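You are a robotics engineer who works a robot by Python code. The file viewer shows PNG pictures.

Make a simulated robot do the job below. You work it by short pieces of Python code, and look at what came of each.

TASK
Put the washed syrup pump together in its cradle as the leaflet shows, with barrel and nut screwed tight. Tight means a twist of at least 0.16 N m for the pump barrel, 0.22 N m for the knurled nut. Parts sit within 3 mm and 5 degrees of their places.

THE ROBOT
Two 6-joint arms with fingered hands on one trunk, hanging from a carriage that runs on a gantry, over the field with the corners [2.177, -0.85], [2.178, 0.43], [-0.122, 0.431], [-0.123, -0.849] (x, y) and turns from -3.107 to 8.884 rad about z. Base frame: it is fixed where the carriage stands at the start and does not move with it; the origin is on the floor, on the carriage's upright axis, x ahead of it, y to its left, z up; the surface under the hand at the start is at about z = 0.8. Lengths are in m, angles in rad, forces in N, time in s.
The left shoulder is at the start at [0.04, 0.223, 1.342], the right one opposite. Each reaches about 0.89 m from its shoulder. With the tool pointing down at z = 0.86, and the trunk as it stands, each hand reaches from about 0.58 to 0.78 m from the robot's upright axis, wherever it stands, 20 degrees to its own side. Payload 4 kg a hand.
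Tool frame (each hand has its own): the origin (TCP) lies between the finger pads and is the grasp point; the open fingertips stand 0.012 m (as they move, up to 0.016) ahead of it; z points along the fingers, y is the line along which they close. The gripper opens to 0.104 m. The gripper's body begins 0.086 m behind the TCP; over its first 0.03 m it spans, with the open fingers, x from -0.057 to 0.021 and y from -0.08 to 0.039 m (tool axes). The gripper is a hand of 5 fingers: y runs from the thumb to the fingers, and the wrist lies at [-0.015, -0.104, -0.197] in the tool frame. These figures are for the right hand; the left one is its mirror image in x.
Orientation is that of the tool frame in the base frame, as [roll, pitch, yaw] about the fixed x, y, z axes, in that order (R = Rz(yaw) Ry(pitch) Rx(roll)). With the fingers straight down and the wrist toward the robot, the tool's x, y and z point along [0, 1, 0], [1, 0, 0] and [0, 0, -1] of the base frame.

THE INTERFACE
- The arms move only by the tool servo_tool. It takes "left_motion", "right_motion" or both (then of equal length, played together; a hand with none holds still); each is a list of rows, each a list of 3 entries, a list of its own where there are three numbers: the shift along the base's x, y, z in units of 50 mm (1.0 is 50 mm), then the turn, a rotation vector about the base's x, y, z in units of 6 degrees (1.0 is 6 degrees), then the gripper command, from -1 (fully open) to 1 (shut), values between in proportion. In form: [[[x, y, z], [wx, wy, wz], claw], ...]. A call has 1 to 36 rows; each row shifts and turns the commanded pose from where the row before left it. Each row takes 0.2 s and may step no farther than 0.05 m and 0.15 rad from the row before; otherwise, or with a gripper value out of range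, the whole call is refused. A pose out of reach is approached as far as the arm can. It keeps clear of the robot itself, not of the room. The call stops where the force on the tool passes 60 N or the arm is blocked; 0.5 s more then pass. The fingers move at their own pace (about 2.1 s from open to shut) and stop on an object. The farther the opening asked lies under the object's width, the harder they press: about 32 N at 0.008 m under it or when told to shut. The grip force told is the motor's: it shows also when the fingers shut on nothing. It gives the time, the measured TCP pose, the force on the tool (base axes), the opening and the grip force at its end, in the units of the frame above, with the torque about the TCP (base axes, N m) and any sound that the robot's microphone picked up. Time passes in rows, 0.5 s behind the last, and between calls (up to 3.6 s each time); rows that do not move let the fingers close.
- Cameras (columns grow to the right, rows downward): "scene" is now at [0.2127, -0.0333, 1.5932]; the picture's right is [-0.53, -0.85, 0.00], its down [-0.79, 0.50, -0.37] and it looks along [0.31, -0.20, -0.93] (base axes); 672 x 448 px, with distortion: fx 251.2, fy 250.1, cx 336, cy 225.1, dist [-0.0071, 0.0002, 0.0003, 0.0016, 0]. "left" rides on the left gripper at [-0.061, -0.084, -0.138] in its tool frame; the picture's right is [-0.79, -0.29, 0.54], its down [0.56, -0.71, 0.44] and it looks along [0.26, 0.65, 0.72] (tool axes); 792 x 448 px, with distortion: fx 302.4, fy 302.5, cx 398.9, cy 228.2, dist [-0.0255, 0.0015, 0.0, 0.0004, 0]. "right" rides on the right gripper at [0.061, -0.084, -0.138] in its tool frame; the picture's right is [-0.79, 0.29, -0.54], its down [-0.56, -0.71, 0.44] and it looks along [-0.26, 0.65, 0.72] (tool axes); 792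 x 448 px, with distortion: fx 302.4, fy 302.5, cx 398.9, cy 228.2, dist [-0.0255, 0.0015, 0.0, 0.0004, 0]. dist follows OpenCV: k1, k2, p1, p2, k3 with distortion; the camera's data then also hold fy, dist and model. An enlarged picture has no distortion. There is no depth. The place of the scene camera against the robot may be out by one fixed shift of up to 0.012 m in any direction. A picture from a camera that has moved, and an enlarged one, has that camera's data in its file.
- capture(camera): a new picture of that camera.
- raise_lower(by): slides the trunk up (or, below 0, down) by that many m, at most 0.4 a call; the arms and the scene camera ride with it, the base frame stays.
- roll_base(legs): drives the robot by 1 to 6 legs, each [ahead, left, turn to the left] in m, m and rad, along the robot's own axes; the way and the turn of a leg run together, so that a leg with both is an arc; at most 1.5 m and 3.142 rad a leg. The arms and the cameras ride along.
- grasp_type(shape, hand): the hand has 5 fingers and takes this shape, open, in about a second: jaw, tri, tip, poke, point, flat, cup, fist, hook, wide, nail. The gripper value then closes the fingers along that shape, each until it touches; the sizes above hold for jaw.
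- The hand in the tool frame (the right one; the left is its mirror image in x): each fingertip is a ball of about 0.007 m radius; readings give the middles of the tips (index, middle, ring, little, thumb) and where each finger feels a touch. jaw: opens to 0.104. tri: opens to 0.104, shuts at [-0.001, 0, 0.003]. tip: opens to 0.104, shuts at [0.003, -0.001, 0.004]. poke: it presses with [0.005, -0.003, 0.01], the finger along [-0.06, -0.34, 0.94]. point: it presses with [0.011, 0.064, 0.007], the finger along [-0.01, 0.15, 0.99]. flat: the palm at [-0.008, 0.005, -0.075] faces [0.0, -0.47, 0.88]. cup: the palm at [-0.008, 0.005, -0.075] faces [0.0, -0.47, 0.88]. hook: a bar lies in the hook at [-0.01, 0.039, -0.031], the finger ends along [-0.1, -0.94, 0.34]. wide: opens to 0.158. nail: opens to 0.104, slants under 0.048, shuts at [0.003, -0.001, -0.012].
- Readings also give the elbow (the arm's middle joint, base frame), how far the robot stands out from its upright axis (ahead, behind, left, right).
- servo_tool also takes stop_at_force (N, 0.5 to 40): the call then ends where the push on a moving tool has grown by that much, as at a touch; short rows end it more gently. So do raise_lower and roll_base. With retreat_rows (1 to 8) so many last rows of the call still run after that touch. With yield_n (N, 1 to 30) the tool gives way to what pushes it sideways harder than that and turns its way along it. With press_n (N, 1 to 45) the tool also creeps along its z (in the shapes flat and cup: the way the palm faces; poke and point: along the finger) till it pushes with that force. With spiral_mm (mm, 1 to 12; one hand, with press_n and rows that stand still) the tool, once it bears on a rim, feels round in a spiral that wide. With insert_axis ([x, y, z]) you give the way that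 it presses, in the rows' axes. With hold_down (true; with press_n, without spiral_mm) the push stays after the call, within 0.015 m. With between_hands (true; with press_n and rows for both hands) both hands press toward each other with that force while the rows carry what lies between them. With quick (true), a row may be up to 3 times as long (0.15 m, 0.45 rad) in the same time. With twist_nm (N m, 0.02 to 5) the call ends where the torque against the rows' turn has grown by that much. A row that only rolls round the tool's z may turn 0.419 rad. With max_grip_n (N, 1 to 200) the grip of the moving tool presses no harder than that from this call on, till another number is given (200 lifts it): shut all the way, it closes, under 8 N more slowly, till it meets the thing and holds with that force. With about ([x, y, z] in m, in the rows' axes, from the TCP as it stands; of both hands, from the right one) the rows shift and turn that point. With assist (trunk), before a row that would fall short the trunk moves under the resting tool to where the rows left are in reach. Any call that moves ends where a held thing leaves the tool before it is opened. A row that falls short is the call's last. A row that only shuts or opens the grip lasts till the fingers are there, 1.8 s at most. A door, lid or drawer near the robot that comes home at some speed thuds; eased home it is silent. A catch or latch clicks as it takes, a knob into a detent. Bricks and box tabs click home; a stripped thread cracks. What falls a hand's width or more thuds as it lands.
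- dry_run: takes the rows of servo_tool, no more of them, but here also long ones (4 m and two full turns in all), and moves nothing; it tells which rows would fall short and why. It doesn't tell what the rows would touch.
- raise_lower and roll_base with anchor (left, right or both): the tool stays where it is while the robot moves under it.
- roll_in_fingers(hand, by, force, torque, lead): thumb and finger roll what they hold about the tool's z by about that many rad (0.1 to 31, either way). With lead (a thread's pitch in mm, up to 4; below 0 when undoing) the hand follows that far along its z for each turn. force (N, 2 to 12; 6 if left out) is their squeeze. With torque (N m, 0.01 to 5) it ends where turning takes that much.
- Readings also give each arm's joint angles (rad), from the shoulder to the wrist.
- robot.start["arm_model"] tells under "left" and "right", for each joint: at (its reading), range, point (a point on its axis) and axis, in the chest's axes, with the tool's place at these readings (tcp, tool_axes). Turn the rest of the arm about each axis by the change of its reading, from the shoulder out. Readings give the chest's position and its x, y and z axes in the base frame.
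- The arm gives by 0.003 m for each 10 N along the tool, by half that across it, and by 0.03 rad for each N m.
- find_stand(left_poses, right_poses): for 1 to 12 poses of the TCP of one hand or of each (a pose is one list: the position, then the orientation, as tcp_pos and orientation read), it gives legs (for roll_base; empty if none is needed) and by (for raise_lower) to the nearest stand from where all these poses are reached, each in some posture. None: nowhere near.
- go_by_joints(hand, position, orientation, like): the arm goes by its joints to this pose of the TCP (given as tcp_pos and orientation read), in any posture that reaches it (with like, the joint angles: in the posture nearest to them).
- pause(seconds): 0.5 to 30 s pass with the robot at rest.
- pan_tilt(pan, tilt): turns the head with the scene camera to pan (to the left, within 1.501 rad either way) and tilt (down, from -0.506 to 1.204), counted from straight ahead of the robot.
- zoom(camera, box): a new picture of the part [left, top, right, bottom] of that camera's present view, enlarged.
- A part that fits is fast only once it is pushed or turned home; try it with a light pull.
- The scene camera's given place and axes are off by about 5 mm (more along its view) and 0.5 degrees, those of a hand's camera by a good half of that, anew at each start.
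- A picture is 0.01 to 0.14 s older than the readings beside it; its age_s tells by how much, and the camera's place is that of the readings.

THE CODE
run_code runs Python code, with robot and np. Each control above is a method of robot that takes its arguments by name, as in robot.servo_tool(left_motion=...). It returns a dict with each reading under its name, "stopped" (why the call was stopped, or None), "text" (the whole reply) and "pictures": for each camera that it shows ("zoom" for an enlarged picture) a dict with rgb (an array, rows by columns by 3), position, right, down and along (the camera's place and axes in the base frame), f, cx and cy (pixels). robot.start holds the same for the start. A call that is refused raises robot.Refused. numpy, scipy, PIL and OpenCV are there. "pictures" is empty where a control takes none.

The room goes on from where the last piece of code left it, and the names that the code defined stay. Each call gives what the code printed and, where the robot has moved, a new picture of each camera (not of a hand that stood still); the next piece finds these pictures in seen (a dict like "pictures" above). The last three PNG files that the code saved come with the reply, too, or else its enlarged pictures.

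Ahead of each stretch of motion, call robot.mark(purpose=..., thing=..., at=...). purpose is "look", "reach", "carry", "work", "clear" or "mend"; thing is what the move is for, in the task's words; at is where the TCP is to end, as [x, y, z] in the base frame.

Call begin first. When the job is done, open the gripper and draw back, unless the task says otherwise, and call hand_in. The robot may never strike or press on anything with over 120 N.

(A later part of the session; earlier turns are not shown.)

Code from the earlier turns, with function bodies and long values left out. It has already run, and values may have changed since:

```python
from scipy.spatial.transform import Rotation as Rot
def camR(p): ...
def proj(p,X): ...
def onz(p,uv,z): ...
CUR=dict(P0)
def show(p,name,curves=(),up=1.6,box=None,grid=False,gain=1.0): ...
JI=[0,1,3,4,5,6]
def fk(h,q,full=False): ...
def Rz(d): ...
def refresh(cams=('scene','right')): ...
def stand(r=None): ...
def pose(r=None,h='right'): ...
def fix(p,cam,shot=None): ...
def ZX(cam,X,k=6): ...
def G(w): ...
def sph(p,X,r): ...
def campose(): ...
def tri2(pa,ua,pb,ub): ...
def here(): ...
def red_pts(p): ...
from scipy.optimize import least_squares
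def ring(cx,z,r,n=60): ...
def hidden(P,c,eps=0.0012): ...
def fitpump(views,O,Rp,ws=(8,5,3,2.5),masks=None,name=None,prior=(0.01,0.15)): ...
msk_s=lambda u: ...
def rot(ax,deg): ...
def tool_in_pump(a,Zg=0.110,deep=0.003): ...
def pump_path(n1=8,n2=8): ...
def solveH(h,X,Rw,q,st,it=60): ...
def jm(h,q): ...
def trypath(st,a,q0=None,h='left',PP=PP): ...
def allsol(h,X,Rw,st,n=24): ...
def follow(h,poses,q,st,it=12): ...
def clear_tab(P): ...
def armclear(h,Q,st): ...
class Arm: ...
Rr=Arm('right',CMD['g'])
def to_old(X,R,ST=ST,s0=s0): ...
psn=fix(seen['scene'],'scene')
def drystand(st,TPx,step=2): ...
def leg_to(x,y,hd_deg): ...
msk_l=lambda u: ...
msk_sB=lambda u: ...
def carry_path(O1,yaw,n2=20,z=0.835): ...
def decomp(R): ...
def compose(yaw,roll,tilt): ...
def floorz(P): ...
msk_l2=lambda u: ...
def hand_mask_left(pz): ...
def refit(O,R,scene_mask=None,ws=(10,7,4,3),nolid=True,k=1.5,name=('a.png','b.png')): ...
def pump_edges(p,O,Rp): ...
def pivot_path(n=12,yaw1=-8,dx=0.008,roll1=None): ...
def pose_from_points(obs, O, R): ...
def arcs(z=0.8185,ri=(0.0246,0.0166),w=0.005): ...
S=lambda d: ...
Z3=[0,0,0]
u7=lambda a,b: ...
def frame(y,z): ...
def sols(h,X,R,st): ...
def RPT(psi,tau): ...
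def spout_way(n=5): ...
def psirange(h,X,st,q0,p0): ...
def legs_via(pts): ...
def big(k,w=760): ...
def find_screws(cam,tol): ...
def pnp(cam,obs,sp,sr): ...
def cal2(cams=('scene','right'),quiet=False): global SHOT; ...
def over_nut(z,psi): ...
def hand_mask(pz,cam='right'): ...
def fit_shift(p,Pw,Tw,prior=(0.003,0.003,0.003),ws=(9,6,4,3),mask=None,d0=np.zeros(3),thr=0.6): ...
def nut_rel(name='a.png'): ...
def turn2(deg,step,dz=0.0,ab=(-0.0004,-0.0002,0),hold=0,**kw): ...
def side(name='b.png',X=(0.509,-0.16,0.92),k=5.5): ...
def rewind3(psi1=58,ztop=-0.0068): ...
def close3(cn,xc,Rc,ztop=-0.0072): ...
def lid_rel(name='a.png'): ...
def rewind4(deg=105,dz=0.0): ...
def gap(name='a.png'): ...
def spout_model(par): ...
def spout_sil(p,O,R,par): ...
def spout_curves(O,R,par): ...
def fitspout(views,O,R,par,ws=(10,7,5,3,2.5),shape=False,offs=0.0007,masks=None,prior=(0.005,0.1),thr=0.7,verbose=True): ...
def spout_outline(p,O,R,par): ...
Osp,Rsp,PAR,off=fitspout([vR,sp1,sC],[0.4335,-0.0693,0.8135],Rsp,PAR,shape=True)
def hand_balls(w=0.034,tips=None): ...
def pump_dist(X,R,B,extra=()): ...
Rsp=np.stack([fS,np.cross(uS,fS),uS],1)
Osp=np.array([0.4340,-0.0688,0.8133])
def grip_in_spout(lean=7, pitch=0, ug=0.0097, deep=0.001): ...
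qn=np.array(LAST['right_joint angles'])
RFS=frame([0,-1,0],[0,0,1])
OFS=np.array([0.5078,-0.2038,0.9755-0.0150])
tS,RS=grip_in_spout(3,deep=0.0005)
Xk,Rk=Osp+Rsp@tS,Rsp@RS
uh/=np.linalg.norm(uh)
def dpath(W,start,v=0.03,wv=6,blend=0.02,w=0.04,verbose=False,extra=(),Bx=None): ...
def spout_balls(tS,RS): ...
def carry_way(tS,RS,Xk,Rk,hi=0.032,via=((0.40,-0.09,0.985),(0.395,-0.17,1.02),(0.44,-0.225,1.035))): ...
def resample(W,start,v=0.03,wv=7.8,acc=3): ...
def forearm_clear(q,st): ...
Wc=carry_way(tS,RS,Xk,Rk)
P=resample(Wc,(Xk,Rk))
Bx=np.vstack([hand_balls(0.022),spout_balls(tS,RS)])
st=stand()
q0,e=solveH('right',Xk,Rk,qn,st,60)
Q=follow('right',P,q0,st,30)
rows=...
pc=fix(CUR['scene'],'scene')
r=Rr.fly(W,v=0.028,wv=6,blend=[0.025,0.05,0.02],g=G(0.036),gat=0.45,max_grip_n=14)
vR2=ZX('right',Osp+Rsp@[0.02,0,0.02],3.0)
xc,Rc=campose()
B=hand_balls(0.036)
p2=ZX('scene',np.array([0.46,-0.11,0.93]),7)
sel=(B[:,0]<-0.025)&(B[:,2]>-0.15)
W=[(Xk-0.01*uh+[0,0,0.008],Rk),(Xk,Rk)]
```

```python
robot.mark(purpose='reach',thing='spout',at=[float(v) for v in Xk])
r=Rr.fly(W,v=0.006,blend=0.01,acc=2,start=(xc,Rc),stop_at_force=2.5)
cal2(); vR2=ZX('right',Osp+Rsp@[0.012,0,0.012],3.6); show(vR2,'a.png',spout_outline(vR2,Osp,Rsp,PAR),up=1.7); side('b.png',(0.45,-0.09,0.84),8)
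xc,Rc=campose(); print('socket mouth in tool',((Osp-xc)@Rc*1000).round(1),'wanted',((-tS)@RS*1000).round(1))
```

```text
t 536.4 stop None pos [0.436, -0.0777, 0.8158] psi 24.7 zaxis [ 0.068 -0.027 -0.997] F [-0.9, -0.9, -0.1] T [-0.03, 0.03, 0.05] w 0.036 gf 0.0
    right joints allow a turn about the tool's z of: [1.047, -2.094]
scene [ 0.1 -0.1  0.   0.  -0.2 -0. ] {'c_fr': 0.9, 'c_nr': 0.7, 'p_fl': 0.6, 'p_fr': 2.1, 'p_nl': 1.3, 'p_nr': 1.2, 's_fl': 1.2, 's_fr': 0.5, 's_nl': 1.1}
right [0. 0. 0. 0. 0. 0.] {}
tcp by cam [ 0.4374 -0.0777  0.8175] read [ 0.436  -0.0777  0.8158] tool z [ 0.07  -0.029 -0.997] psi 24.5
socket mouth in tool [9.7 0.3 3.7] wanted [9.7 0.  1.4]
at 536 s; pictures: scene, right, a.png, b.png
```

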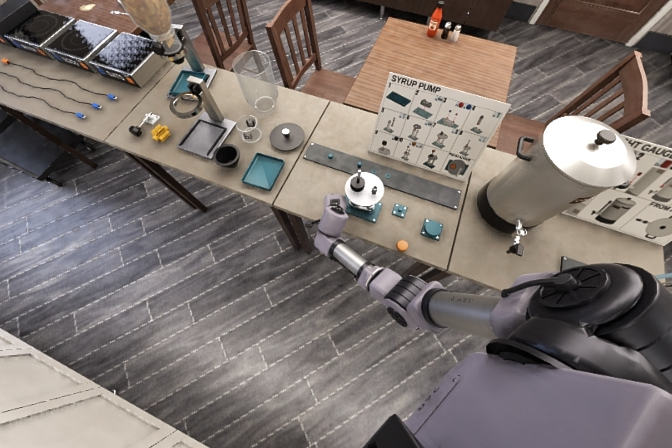

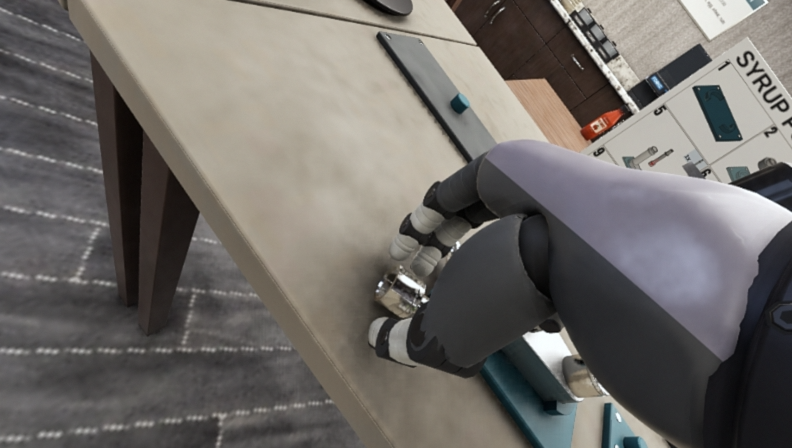

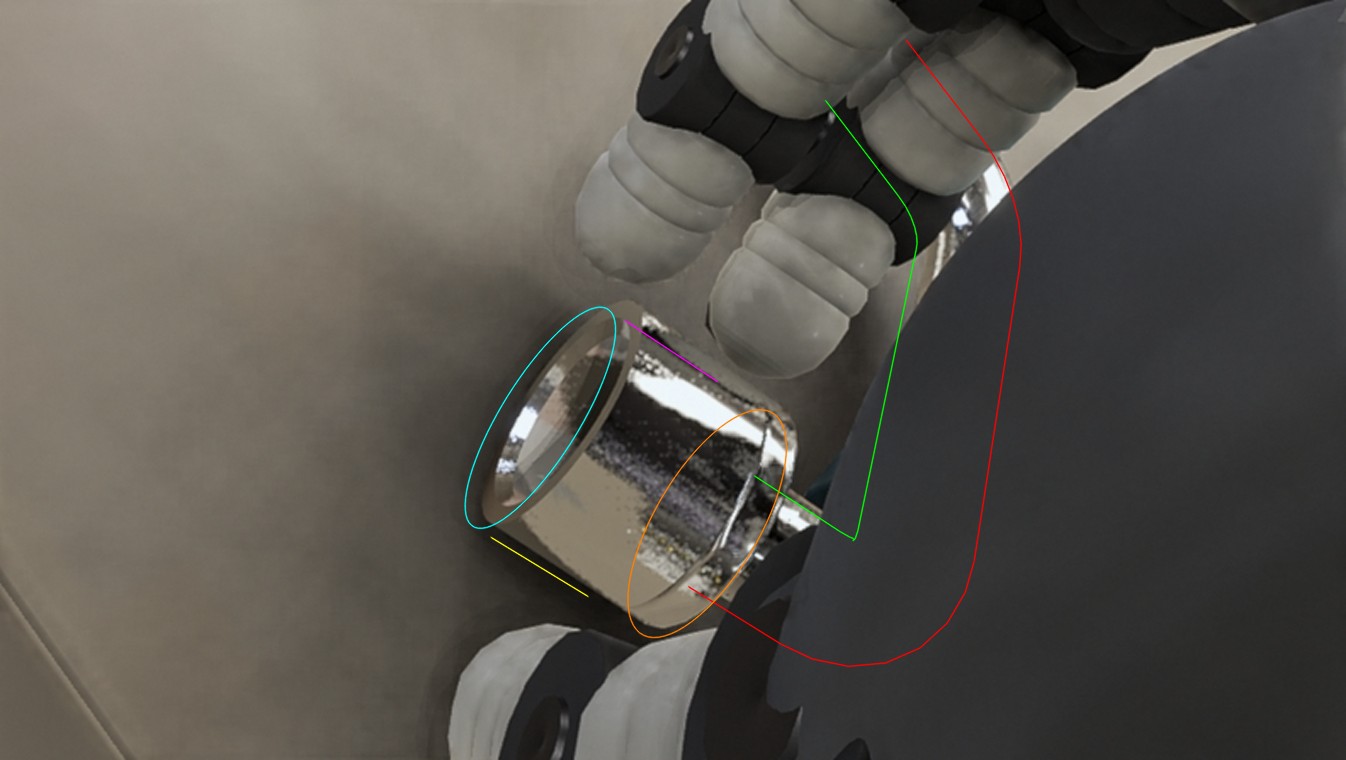

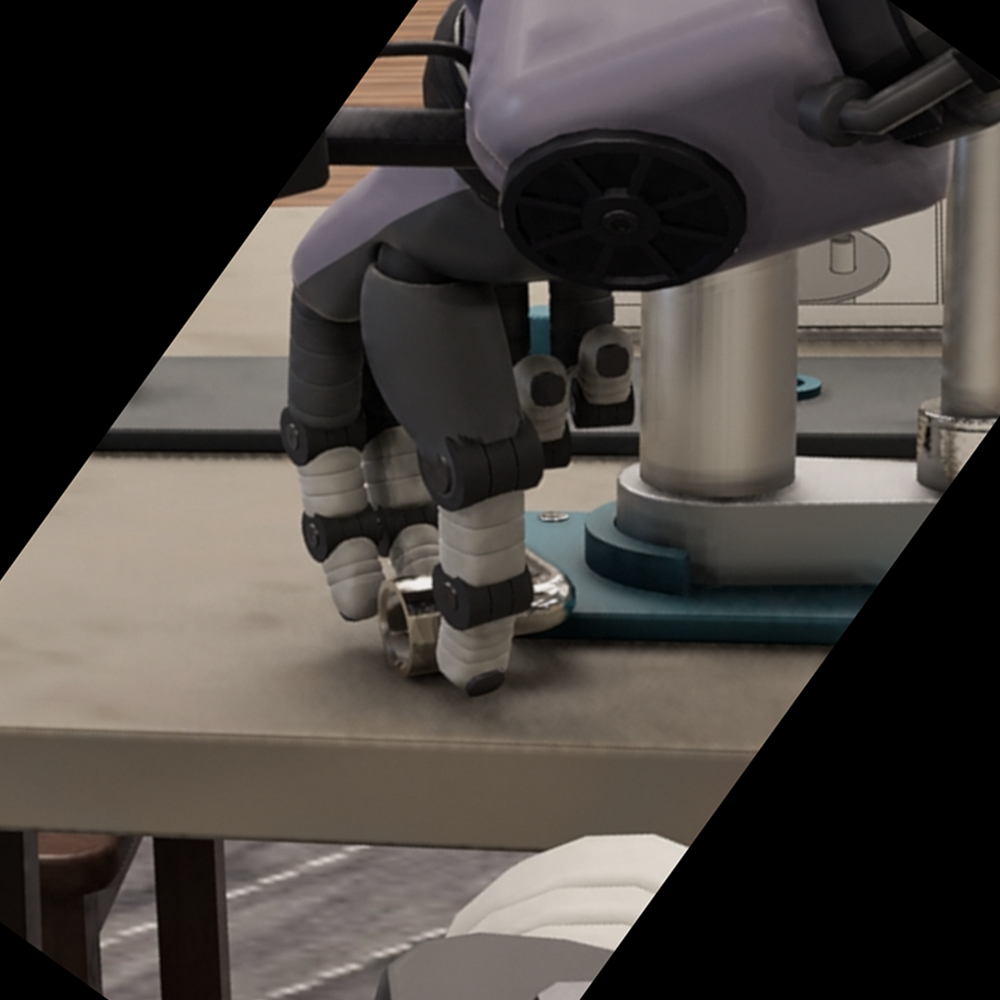

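```python
d=Rc@np.array([-0.002,0.0015,0.002])
r=Rr.run([[S(d),Z3,G(0.032)],[Z3,Z3,G(0.032)],[Z3,Z3,G(0.006)]],max_grip_n=9); print(r['right_fingertips'])
cal2(); vR2=ZX('right',Osp+Rsp@[0.012,0,0.012],3.6); show(vR2,'a.png',spout_outline(vR2,Osp,Rsp,PAR),up=1.7); side('b.png',(0.45,-0.09,0.84),8)
```

```text
t 538.4 stop None pos [0.4387, -0.0794, 0.8161] psi 24.5 zaxis [ 0.068 -0.03  -0.997] F [-1.0, -0.4, 0.6] T [-0.01, 0.02, -0.03] w 0.0175 gf 9.0
    right joints allow a turn about the tool's z of: [1.047, -2.094]
    right_mean force: [-0.11, -0.1, 0.27]
    right_touch: [[0.0076, 0.0104, 0.0047], [-0.0059, 0.0115, 0.0041], -, -, [0.0007, -0.0121, 0.0028]]
[[0.007, 0.0153, 0.0042], [-0.0103, 0.0137, 0.0037], [-0.0261, -0.0066, -0.0605], [-0.0413, -0.0092, -0.0656], [-0.0005, -0.0176, 0.0032]]
scene [ 0.1 -0.1  0.1 -0.  -0.1 -0.2] {'c_fr': 1.0, 'c_nr': 1.0, 'p_fl': 1.2, 'p_fr': 1.1, 'p_nl': 0.7, 'p_nr': 1.6, 's_fl': 0.8, 's_fr': 0.7, 's_nl': 0.4}
right [0. 0. 0. 0. 0. 0.] {}
tcp by cam [ 0.4379 -0.079   0.8161] read [ 0.4387 -0.0794  0.8161] tool z [ 0.068 -0.028 -0.997] psi 24.5
at 538 s; pictures: scene, right, a.png, b.png
```

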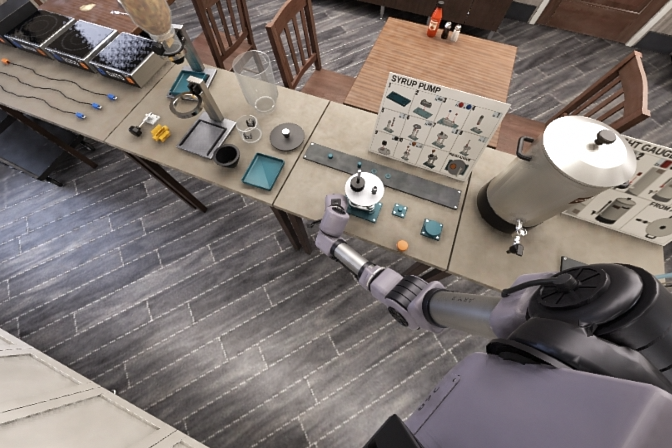

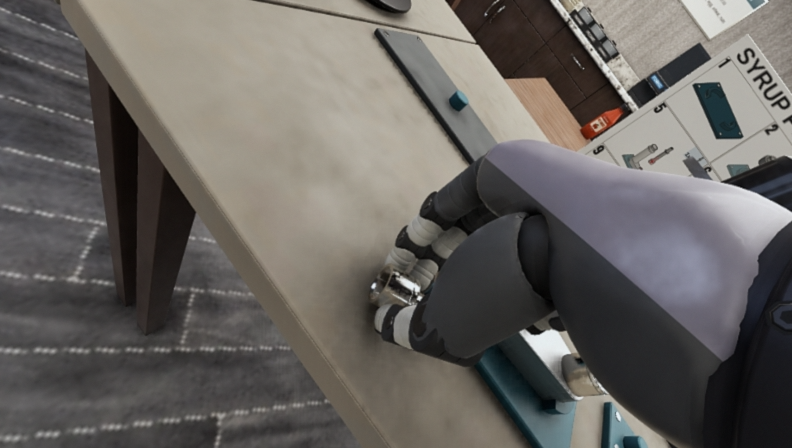

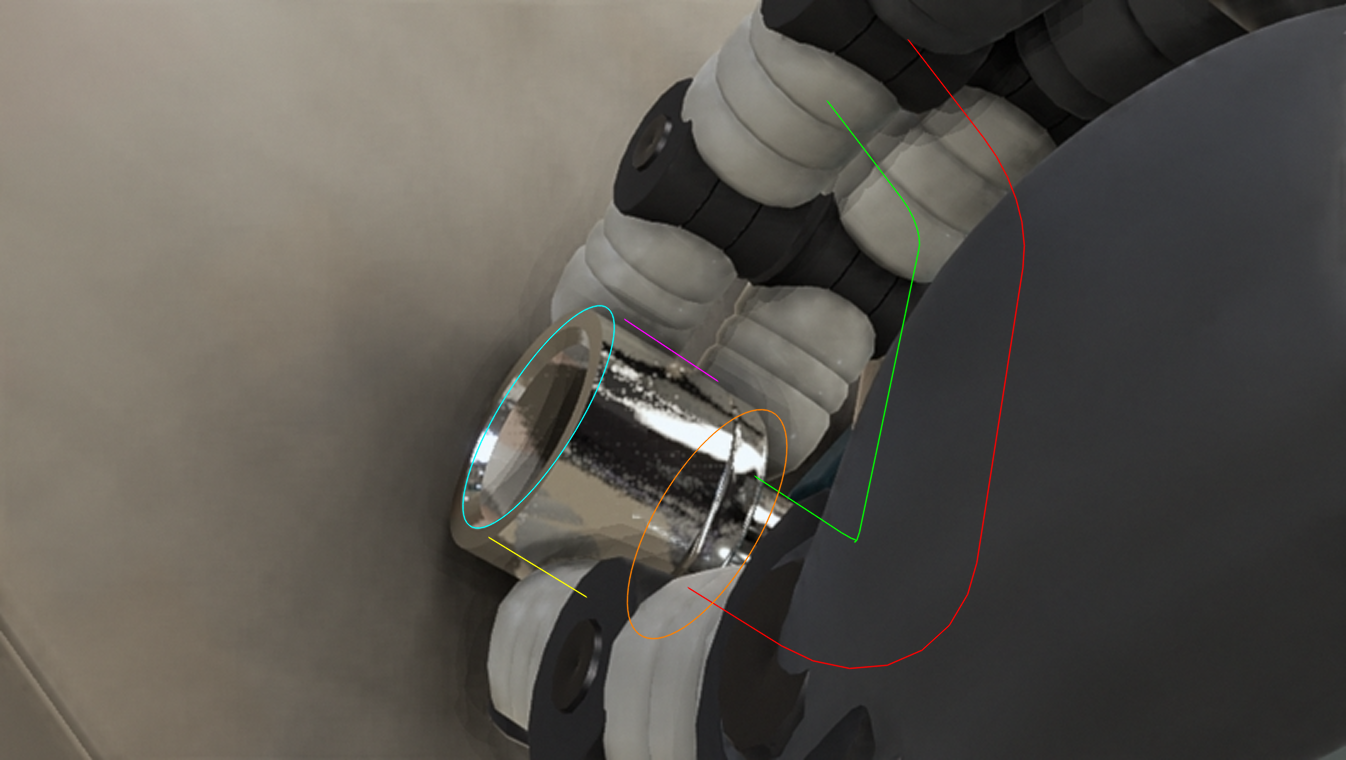

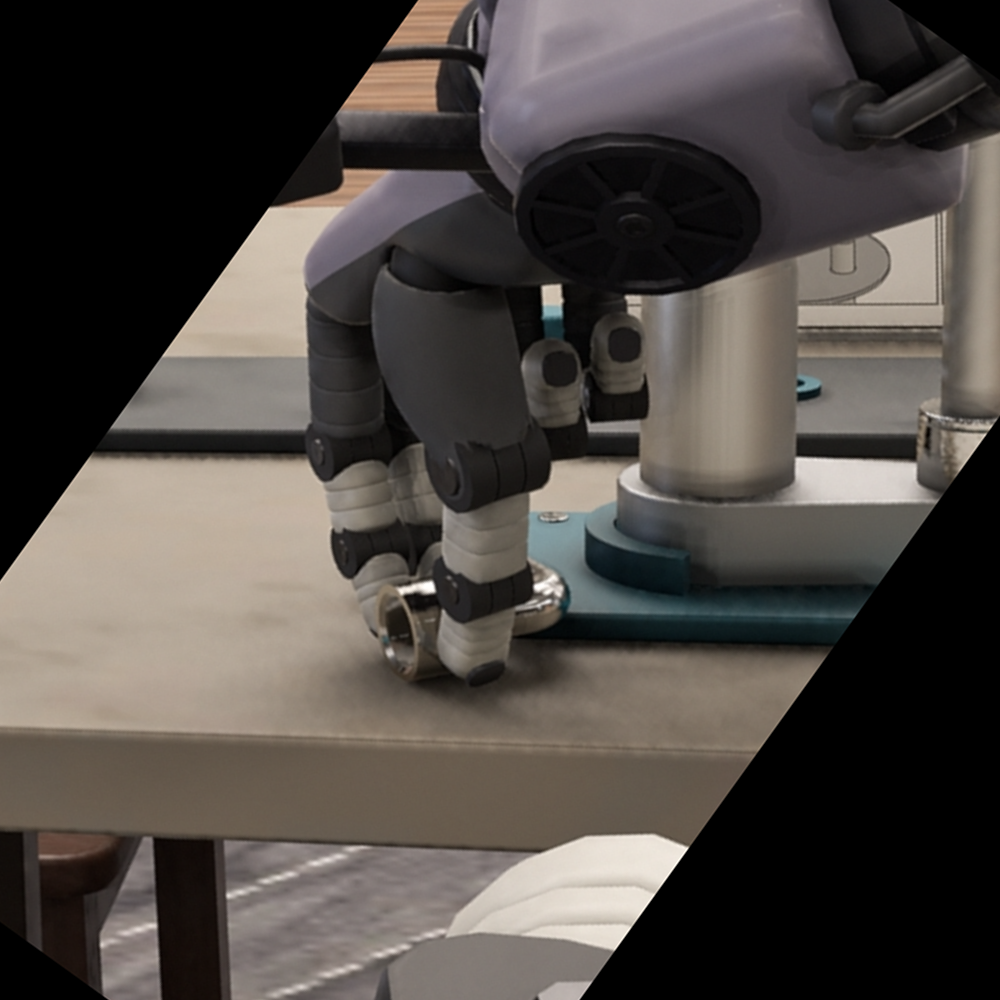

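```python
import inspect
cal2(('scene','right'))
Xh,Rh=campose(); print(Xh,Rh, pose())
ph=ZX('right',Osp+Rsp@[0.02,0,0.025],3); ps_=ZX('scene',Osp+Rsp@[0.02,0,0.025],6)
show(ph,'a.png',spout_outline(ph,Osp,Rsp,PAR),up=1.6)
show(ps_,'b.png',spout_outline(ps_,Osp,Rsp,PAR),up=1.6)
show(ph,'c.png',[],up=1.6)
print(Osp,Rsp)
```

```text
scene [ 0.1 -0.2 -0.1 -0.1 -0.1 -0.1] {'c_fr': 1.2, 'c_nr': 0.9, 'p_fl': 1.3, 'p_fr': 1.2, 'p_nl': 0.6, 'p_nr': 2.4, 's_fl': 0.9, 's_fr': 0.9, 's_nl': 0.3}
right [0. 0. 0. 0. 0. 0.] {}
tcp by cam [ 0.4379 -0.079   0.8161] read [ 0.4387 -0.0794  0.8161] tool z [ 0.068 -0.028 -0.997] psi 24.5
[ 0.4379 -0.079   0.8161] [[-0.4123  0.9085  0.0684]
 [ 0.9095  0.4148 -0.0278]
 [-0.0536  0.0507 -0.9973]] (array([ 0.4387, -0.0794,  0.8161]), array([[-0.4119,  0.9087,  0.0678],
       [ 0.9096,  0.4145, -0.0296],
       [-0.055 ,  0.0495, -0.9973]]))
[ 0.434  -0.0688  0.8133] [[ 0.91   -0.0228  0.4141]
 [ 0.4147  0.05   -0.9086]
 [ 0.      0.9985  0.0549]]
at 538 s; pictures: a.png, b.png, c.png
```

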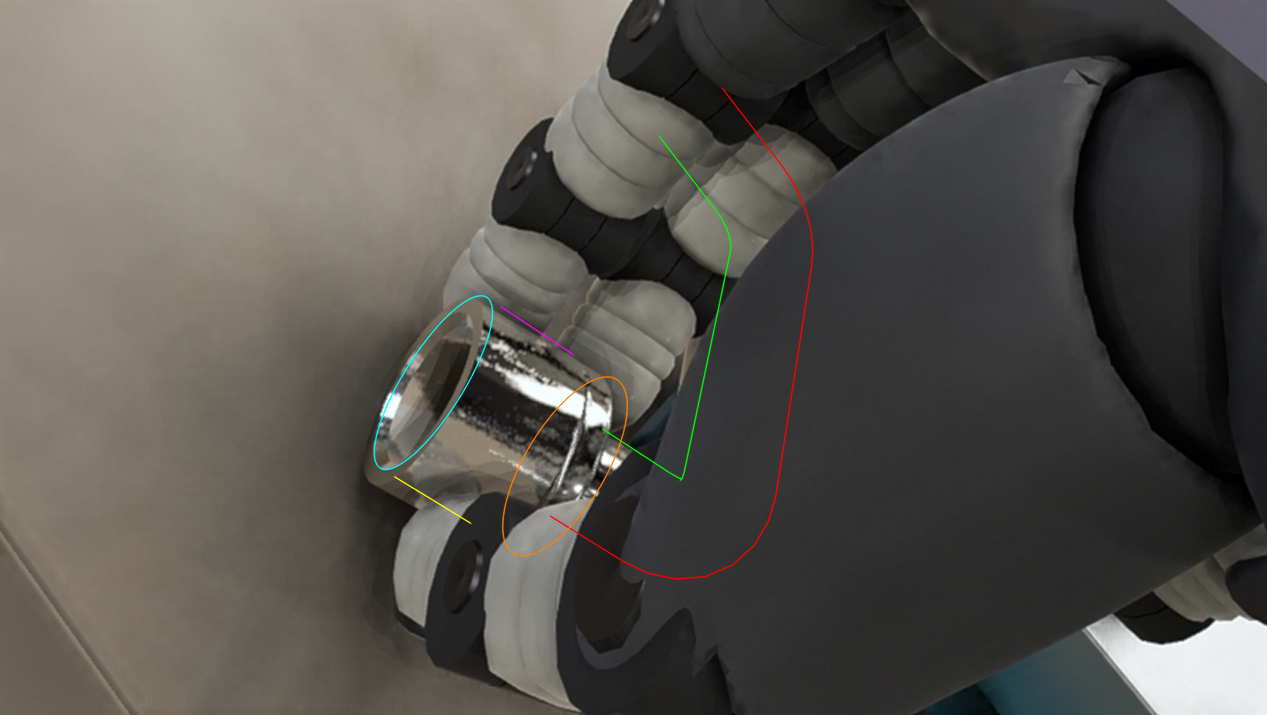

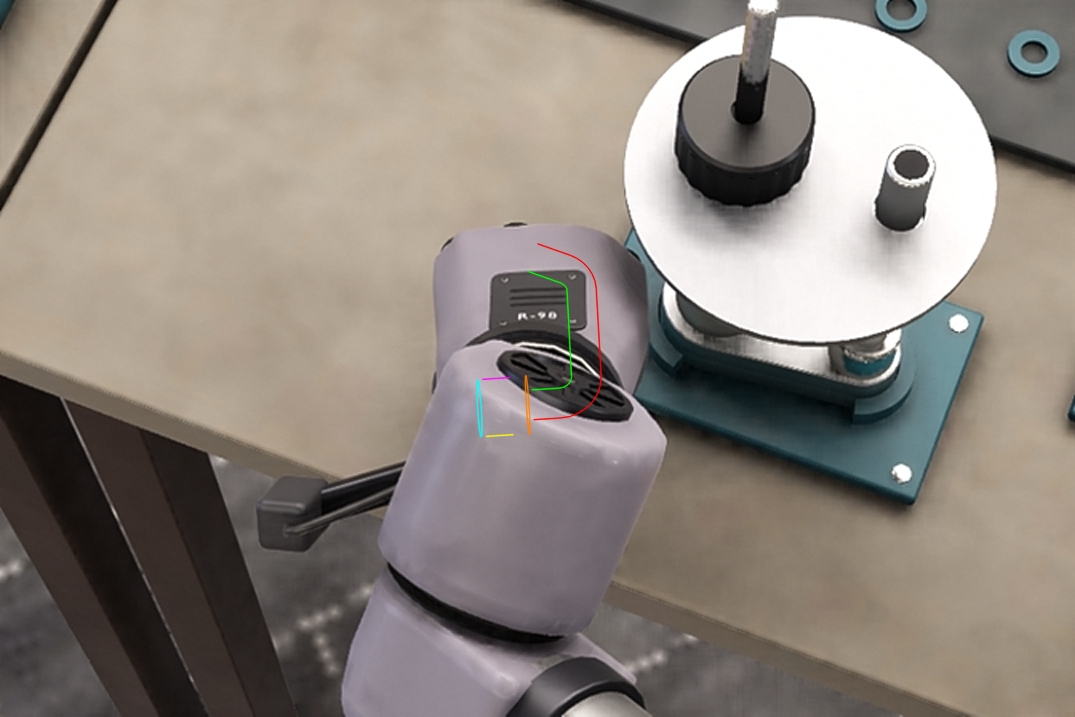

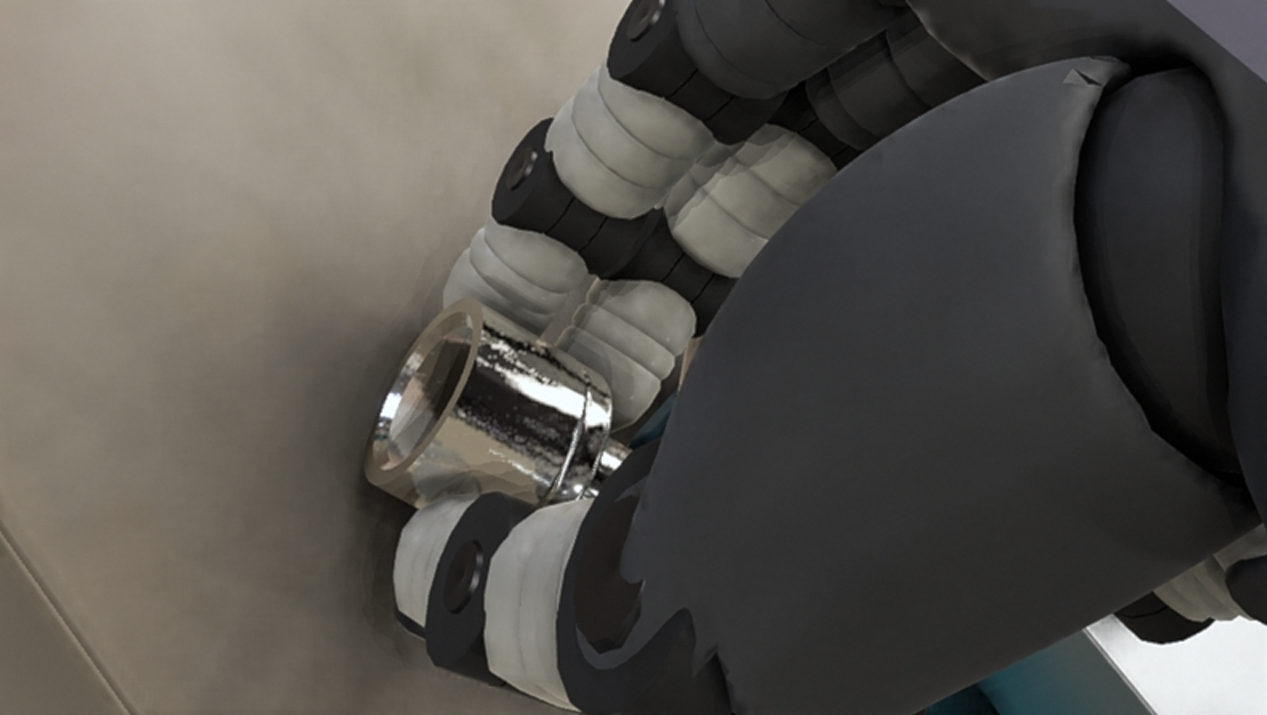

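```python
refresh(('left',))
pl=ZX('left',Osp+Rsp@[0.02,0,0.025],6)
show(pl,'a.png',spout_outline(pl,Osp,Rsp,PAR),up=1.6)
ph6=ZX('right',Osp+Rsp@[0.0,0,0.007],6)
show(ph6,'b.png',[],up=1.6)
start=here()
print(start)
Bs=spout_balls(tS,RS); Bh=hand_balls(0.0175)
for via in [((0.40,-0.09,0.985),(0.395,-0.17,1.02),(0.44,-0.225,1.035)),((0.388,-0.085,0.985),(0.385,-0.17,1.02),(0.435,-0.228,1.04)),((0.385,-0.08,0.98),(0.38,-0.17,1.025),(0.435,-0.23,1.04))]:
    Wc=carry_way(tS,RS,Xk,Rk,hi=0.032,via=via)
    P=resample(Wc,start)
    print(len(P))
    print(' spout',[round(pump_dist(X,R,Bs)[0]*1000) for X,R in P])
    print(' hand ',[round(pump_dist(X,R,Bh)[0]*1000) for X,R in P])
    r=Rr.run(Rr.rows(P,start),dry=True); print(r if isinstance(r,str) else (r['text'] if r else r))
```

```text
(array([ 0.4379, -0.079 ,  0.8161]), array([[-0.4121,  0.9086,  0.0681],
       [ 0.9095,  0.4147, -0.0287],
       [-0.0543,  0.0501, -0.9973]]))
33
 spout [28, 40, 56, 61, 52, 42, 32, 24, 17, 12, 10, 11, 12, 15, 21, 29, 38, 47, 57, 66, 73, 75, 77, 78, 78, 77, 70, 58, 45, 30, 19, 14, 11]
 hand  [7, 9, 19, 25, 25, 23, 24, 29, 29, 29, 33, 32, 27, 25, 30, 39, 47, 47, 49, 52, 57, 63, 67, 72, 73, 72, 70, 62, 49, 36, 25, 17, 13]
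33 rows every row is in reach
Traceback (most recent call last):
  File "code248", line 16, in <module>
    r=Rr.run(Rr.rows(P,start),dry=True); print(r if isinstance(r,str) else (r['text'] if r else r))
                                                                            ~^^^^^^^^
TypeError: 'bool' object is not subscriptable
at 538 s; pictures: scene, a.png, b.png
```

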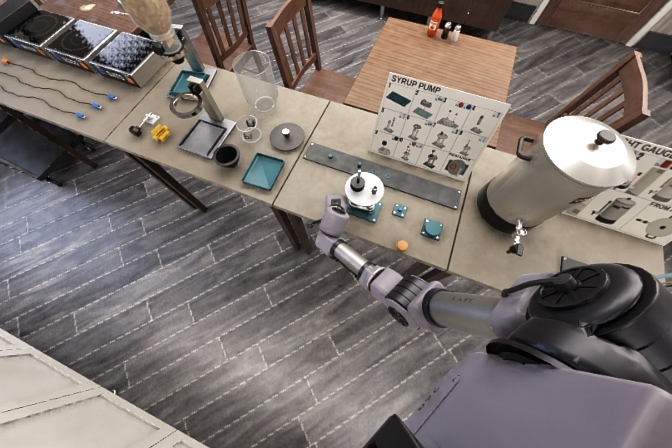

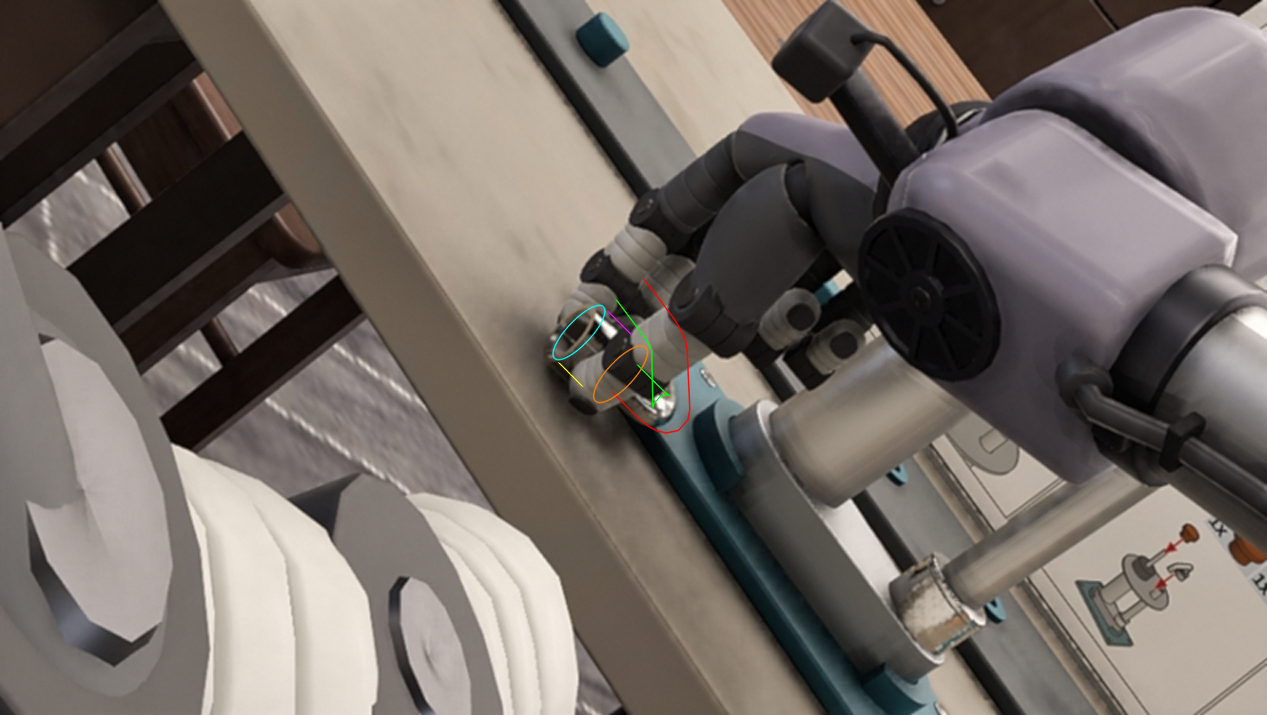

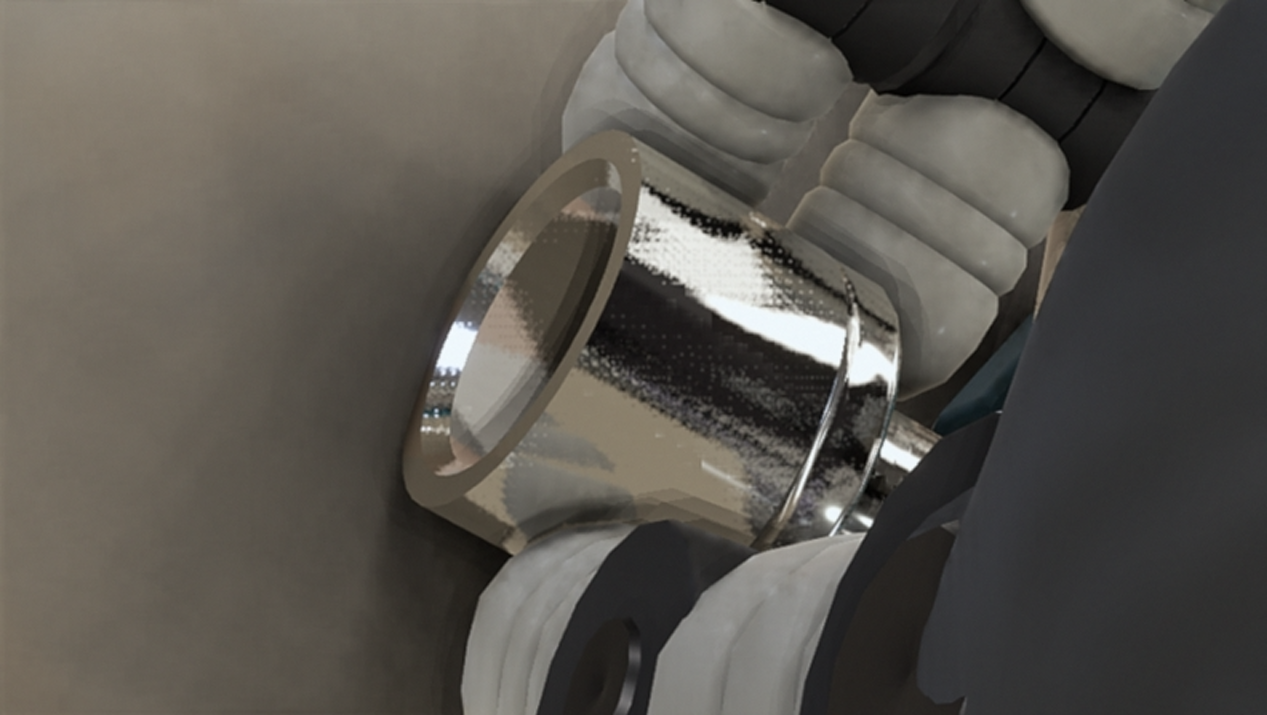

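```python
def rimfit(p,uv,O0,n0,r=0.0115,pri=None):
    uv=np.array(uv,float); D=np.stack([(uv[:,0]-p['cx'])/p['f'],(uv[:,1]-p['cy'])/p['f'],np.ones(len(uv))],1)@camR(p).T
    e1=np.cross(n0,[0.3,0.2,1]); e1/=np.linalg.norm(e1); e2=np.cross(n0,e1)
    def un(x):
        n=n0+x[3]*e1+x[4]*e2; return O0+x[:3],n/np.linalg.norm(n)
    def res(x):
        O,n=un(x); a=np.cross(n,e2); a/=np.linalg.norm(a); b=np.cross(n,a); t=np.linspace(0,2*np.pi,1441)
        U=proj(p,O+r*(np.outer(np.cos(t),a)+np.outer(np.sin(t),b))).astype(np.float64)
        d=np.linalg.norm(U[None]-uv[:,None],axis=2); i=d.argmin(1); T=U[(i+1)%1440]-U[(i-1)%1440]; T/=np.linalg.norm(T,axis=1)[:,None]
        e=(uv-U[i]); rr=e[:,0]*T[:,1]-e[:,1]*T[:,0]
        return np.concatenate([rr,x[:3]/(pri or 0.01)])
    s=least_squares(res,np.zeros(5),x_scale=[1e-3]*3+[0.02]*2,diff_step=None); O,n=un(s.x); return O,n,s.fun[:len(uv)]
uvr=(np.array([(612,129),(580,141),(545,172),(510,212),(470,275),(437,345),(414,415),(404,465),(408,490),(422,506),(634,143),(639,185),(630,240),(605,310),(570,375),(525,435),(480,482),(445,503)])+0.5)/1.6-0.5
Om,nm,e=rimfit(ph6,uvr,Osp,Rsp[:,2]); print(Om,nm,e.round(1)); Xh,Rh=campose(); print('in tool',(Om-Xh)@Rh,nm@Rh)
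fx=np.cross(np.cross(nm,Rsp[:,0]),nm); fx/=np.linalg.norm(fx); Rm_=np.stack([fx,np.cross(nm,fx),nm],1)
show(ph6,'a.png',spout_outline(ph6,Om,Rm_,PAR),up=1.6)
show(pl,'b.png',spout_outline(pl,Om,Rm_,PAR),up=1.6)
for via in [((0.388,-0.085,0.985),(0.385,-0.17,1.02),(0.435,-0.228,1.04)),((0.385,-0.08,0.98),(0.38,-0.17,1.025),(0.435,-0.23,1.04))]:
    Wc=carry_way(tS,RS,Xk,Rk,hi=0.032,via=via)
    P=resample(Wc,start)
    print(len(P))
    print(' spout',[round(pump_dist(X,R,Bs)[0]*1000) for X,R in P])
    print(' hand ',[round(pump_dist(X,R,Bh)[0]*1000) for X,R in P])
    Rr.run(Rr.rows(P,start),dry=True)
```

```text
[ 0.4282 -0.0683  0.8181] [ 0.4631 -0.8838  0.0659] [ 0.3  0.6  0.   0.6 -0.1 -1.1 -1.5  0.6  0.7  0.7 -0.6 -0.8  0.4  1.4  1.1 -0.7 -0.8 -1.1]
in tool [ 0.0136 -0.0043 -0.003 ] [-0.9983  0.0574 -0.0095]
33
 spout [28, 40, 56, 61, 52, 44, 36, 29, 24, 22, 22, 24, 25, 29, 34, 41, 50, 58, 67, 76, 79, 81, 83, 85, 85, 84, 77, 65, 50, 33, 21, 14, 11]
 hand  [7, 9, 19, 25, 26, 25, 28, 33, 39, 39, 44, 45, 40, 38, 41, 48, 51, 51, 53, 57, 63, 69, 74, 79, 80, 79, 77, 68, 53, 38, 26, 17, 13]
33 rows every row is in reach
33
 spout [28, 40, 56, 61, 53, 46, 39, 34, 30, 28, 28, 30, 31, 34, 40, 47, 55, 64, 73, 81, 86, 87, 88, 88, 87, 85, 78, 64, 49, 33, 20, 14, 11]
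 hand  [7, 9, 19, 25, 27, 26, 28, 32, 37, 42, 46, 49, 45, 42, 45, 51, 55, 56, 59, 64, 69, 75, 79, 83, 83, 81, 77, 67, 53, 38, 26, 17, 13]
33 rows every row is in reach
at 538 s; pictures: scene, a.png, b.png
```

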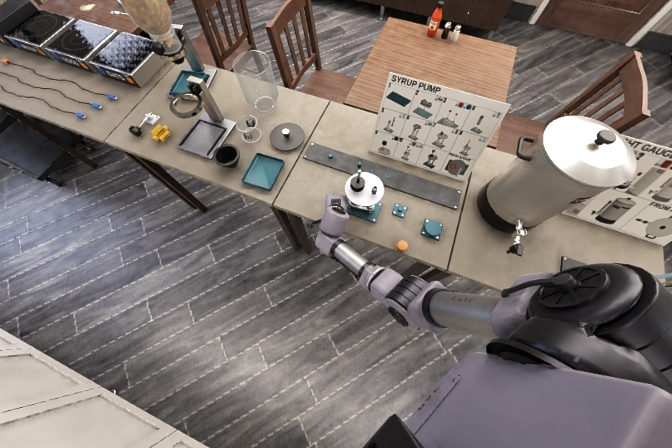

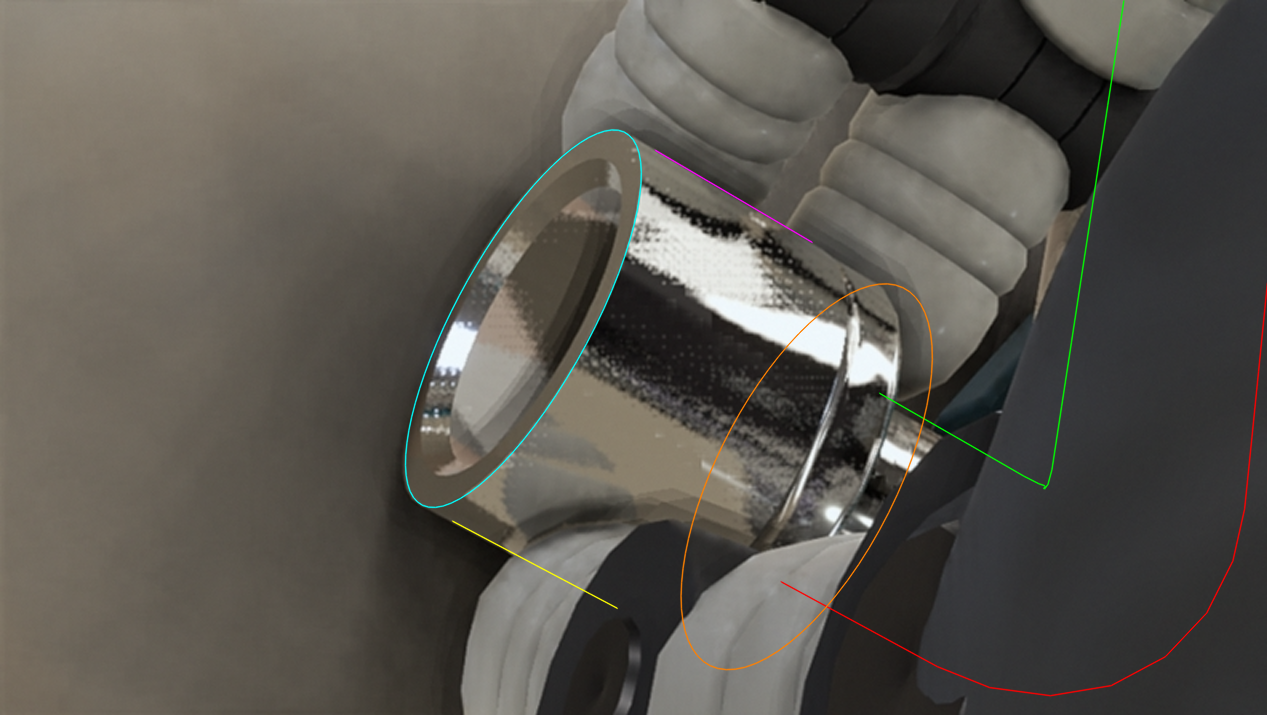

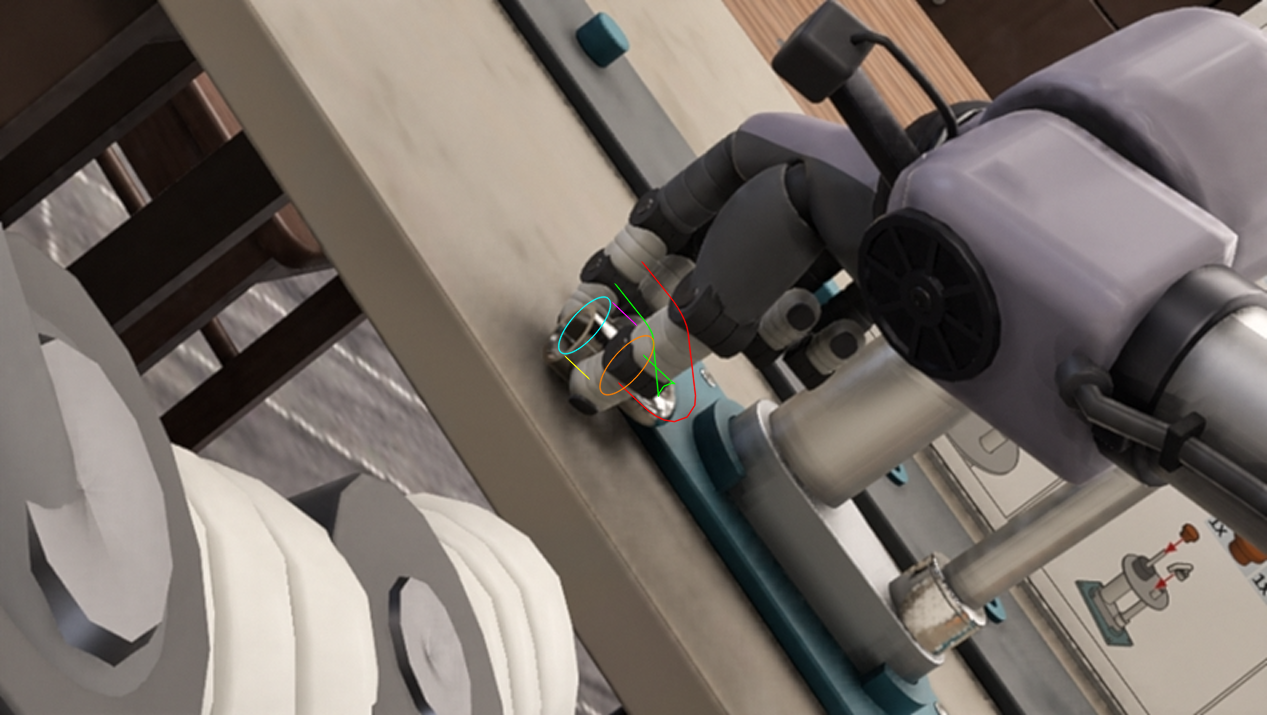

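```python
VIA=((0.385,-0.08,0.98),(0.38,-0.17,1.025),(0.435,-0.23,1.04))
Wc=carry_way(tS,RS,Xk,Rk,hi=0.032,via=VIA)
start=here()
robot.mark(purpose='carry',thing='spout',at=[0.508,-0.205,1.002])
P=resample(Wc[:2],start,v=0.014)
print(len(P),Rr.g)
r=Rr.run(Rr.rows(P,start))
print(r['text'] if isinstance(r,dict) else r)
cal2(('scene','right'))
Xh,Rh=campose()
ph6=ZX('right',Xh+Rh@[0.004,0,0.003],6)
O_=Xh+Rh@[0.0115,-0.0009,0.0029]; u_=Rh@np.array([-0.9983,0.0574,-0.0095]); f_=Rh@np.array([0.057,0.997,0.05]); f_-=u_*(f_@u_); f_/=np.linalg.norm(f_); R_=np.stack([f_,np.cross(u_,f_),u_],1)
PAR[0]=0.012; PAR[1]=0.018
show(ph6,'a.png',spout_outline(ph6,O_,R_,PAR),up=1.6)
refresh(('left',)); pl=ZX('left',O_+R_@[0.02,0,0.025],6)
show(pl,'b.png',spout_outline(pl,O_,R_,PAR),up=1.6)
```

```text
6 0.8846153846153846
t 540.1 stop None pos [0.4295, -0.0575, 0.8447] psi 24.5 zaxis [ 0.068 -0.03  -0.997] F [0.7, 0.2, -0.5] T [-0.02, -0.02, -0.06] w 0.0167 gf 8.8
    right joints allow a turn about the tool's z of: [1.047, -2.269]
    right_touch: [[0.0067, 0.0113, 0.0042], [-0.0058, 0.0107, 0.0049], -, -, [0.0005, -0.0121, 0.0038]]
clock: 540.1
left_tcp_pos: [-0.3319, -0.0902, 1.0506]
left_orientation: [2.313, 1.484, 1.909]
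left_force: [-0.4, 0.5, 0.2]
left_torque: [-0.03, -0.04, 0.01]
left_width: 0.0501
left_finger_force: 0.0
left_shape: tri
left_fingertips: [[-0.008, 0.0327, 0.0034], [0.0098, 0.0315, 0.0043], [0.0264, -0.0064, -0.0546], [0.0419, -0.01, -0.0619], [-0.0003, -0.0339, 0.0032]]
left_joint angles: [-0.913, 0.857, 0.0, 1.382, -0.122, 1.347, 1.995]
left_elbow: [-0.5422, -0.3114, 1.2804]
right_tcp_pos: [0.4295, -0.0575, 0.8447]
right_orientation: [3.092, 0.055, 1.996]
right_force: [0.7, 0.2, -0.5]
right_torque: [-0.02, -0.02, -0.06]
right_width: 0.0167
right_finger_force: 8.8
right_shape: tri
right_fingertips: [[0.0072, 0.0161, 0.004], [-0.0103, 0.0137, 0.0037], [-0.0267, -0.0052, -0.0655], [-0.0431, -0.0089, -0.0692], [0.0001, -0.0166, 0.0028]]
right_touch: [[0.0067, 0.0113, 0.0042], [-0.0058, 0.0107, 0.0049], -, -, [0.0005, -0.0121, 0.0038]]
right_joint angles: [0.225, -0.126, 0.0, 1.054, -0.784, -0.878, 1.056]
right_elbow: [0.1698, -0.3644, 1.1161]
right joints allow a turn about the tool's z of: [1.047, -2.269]
trunk travel left (down, up): [-0.776, 0.024]
robot x, y, heading: [-0.0543, -0.4167, 1.114]
stands out: [0.582, 0.202, 0.641, 0.331]
chest position: [-0.0565, -0.4184, 1.4428]
chest axes: [[0.4419, 0.8971, -0.0001], [-0.8971, 0.4419, 0.0], [0.0, 0.0001, 1.0]]
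head pan, tilt: [-0.723, 1.19]
scene [ 0.  -0.2 -0.  -0.1 -0.3 -0.1] {'c_fr': 1.0, 'c_nr': 1.1, 'p_fl': 1.4, 'p_fr': 1.2, 'p_nl': 0.7, 'p_nr': 2.3, 's_fl': 1.0, 's_fr': 1.0, 's_nl': 0.6}
right [0. 0. 0. 0. 0. 0.] {}
tcp by cam [ 0.4291 -0.0579  0.845 ] read [ 0.4295 -0.0575  0.8447] tool z [ 0.068 -0.028 -0.997] psi 24.6
at 540 s; pictures: scene, right, a.png, b.png
```

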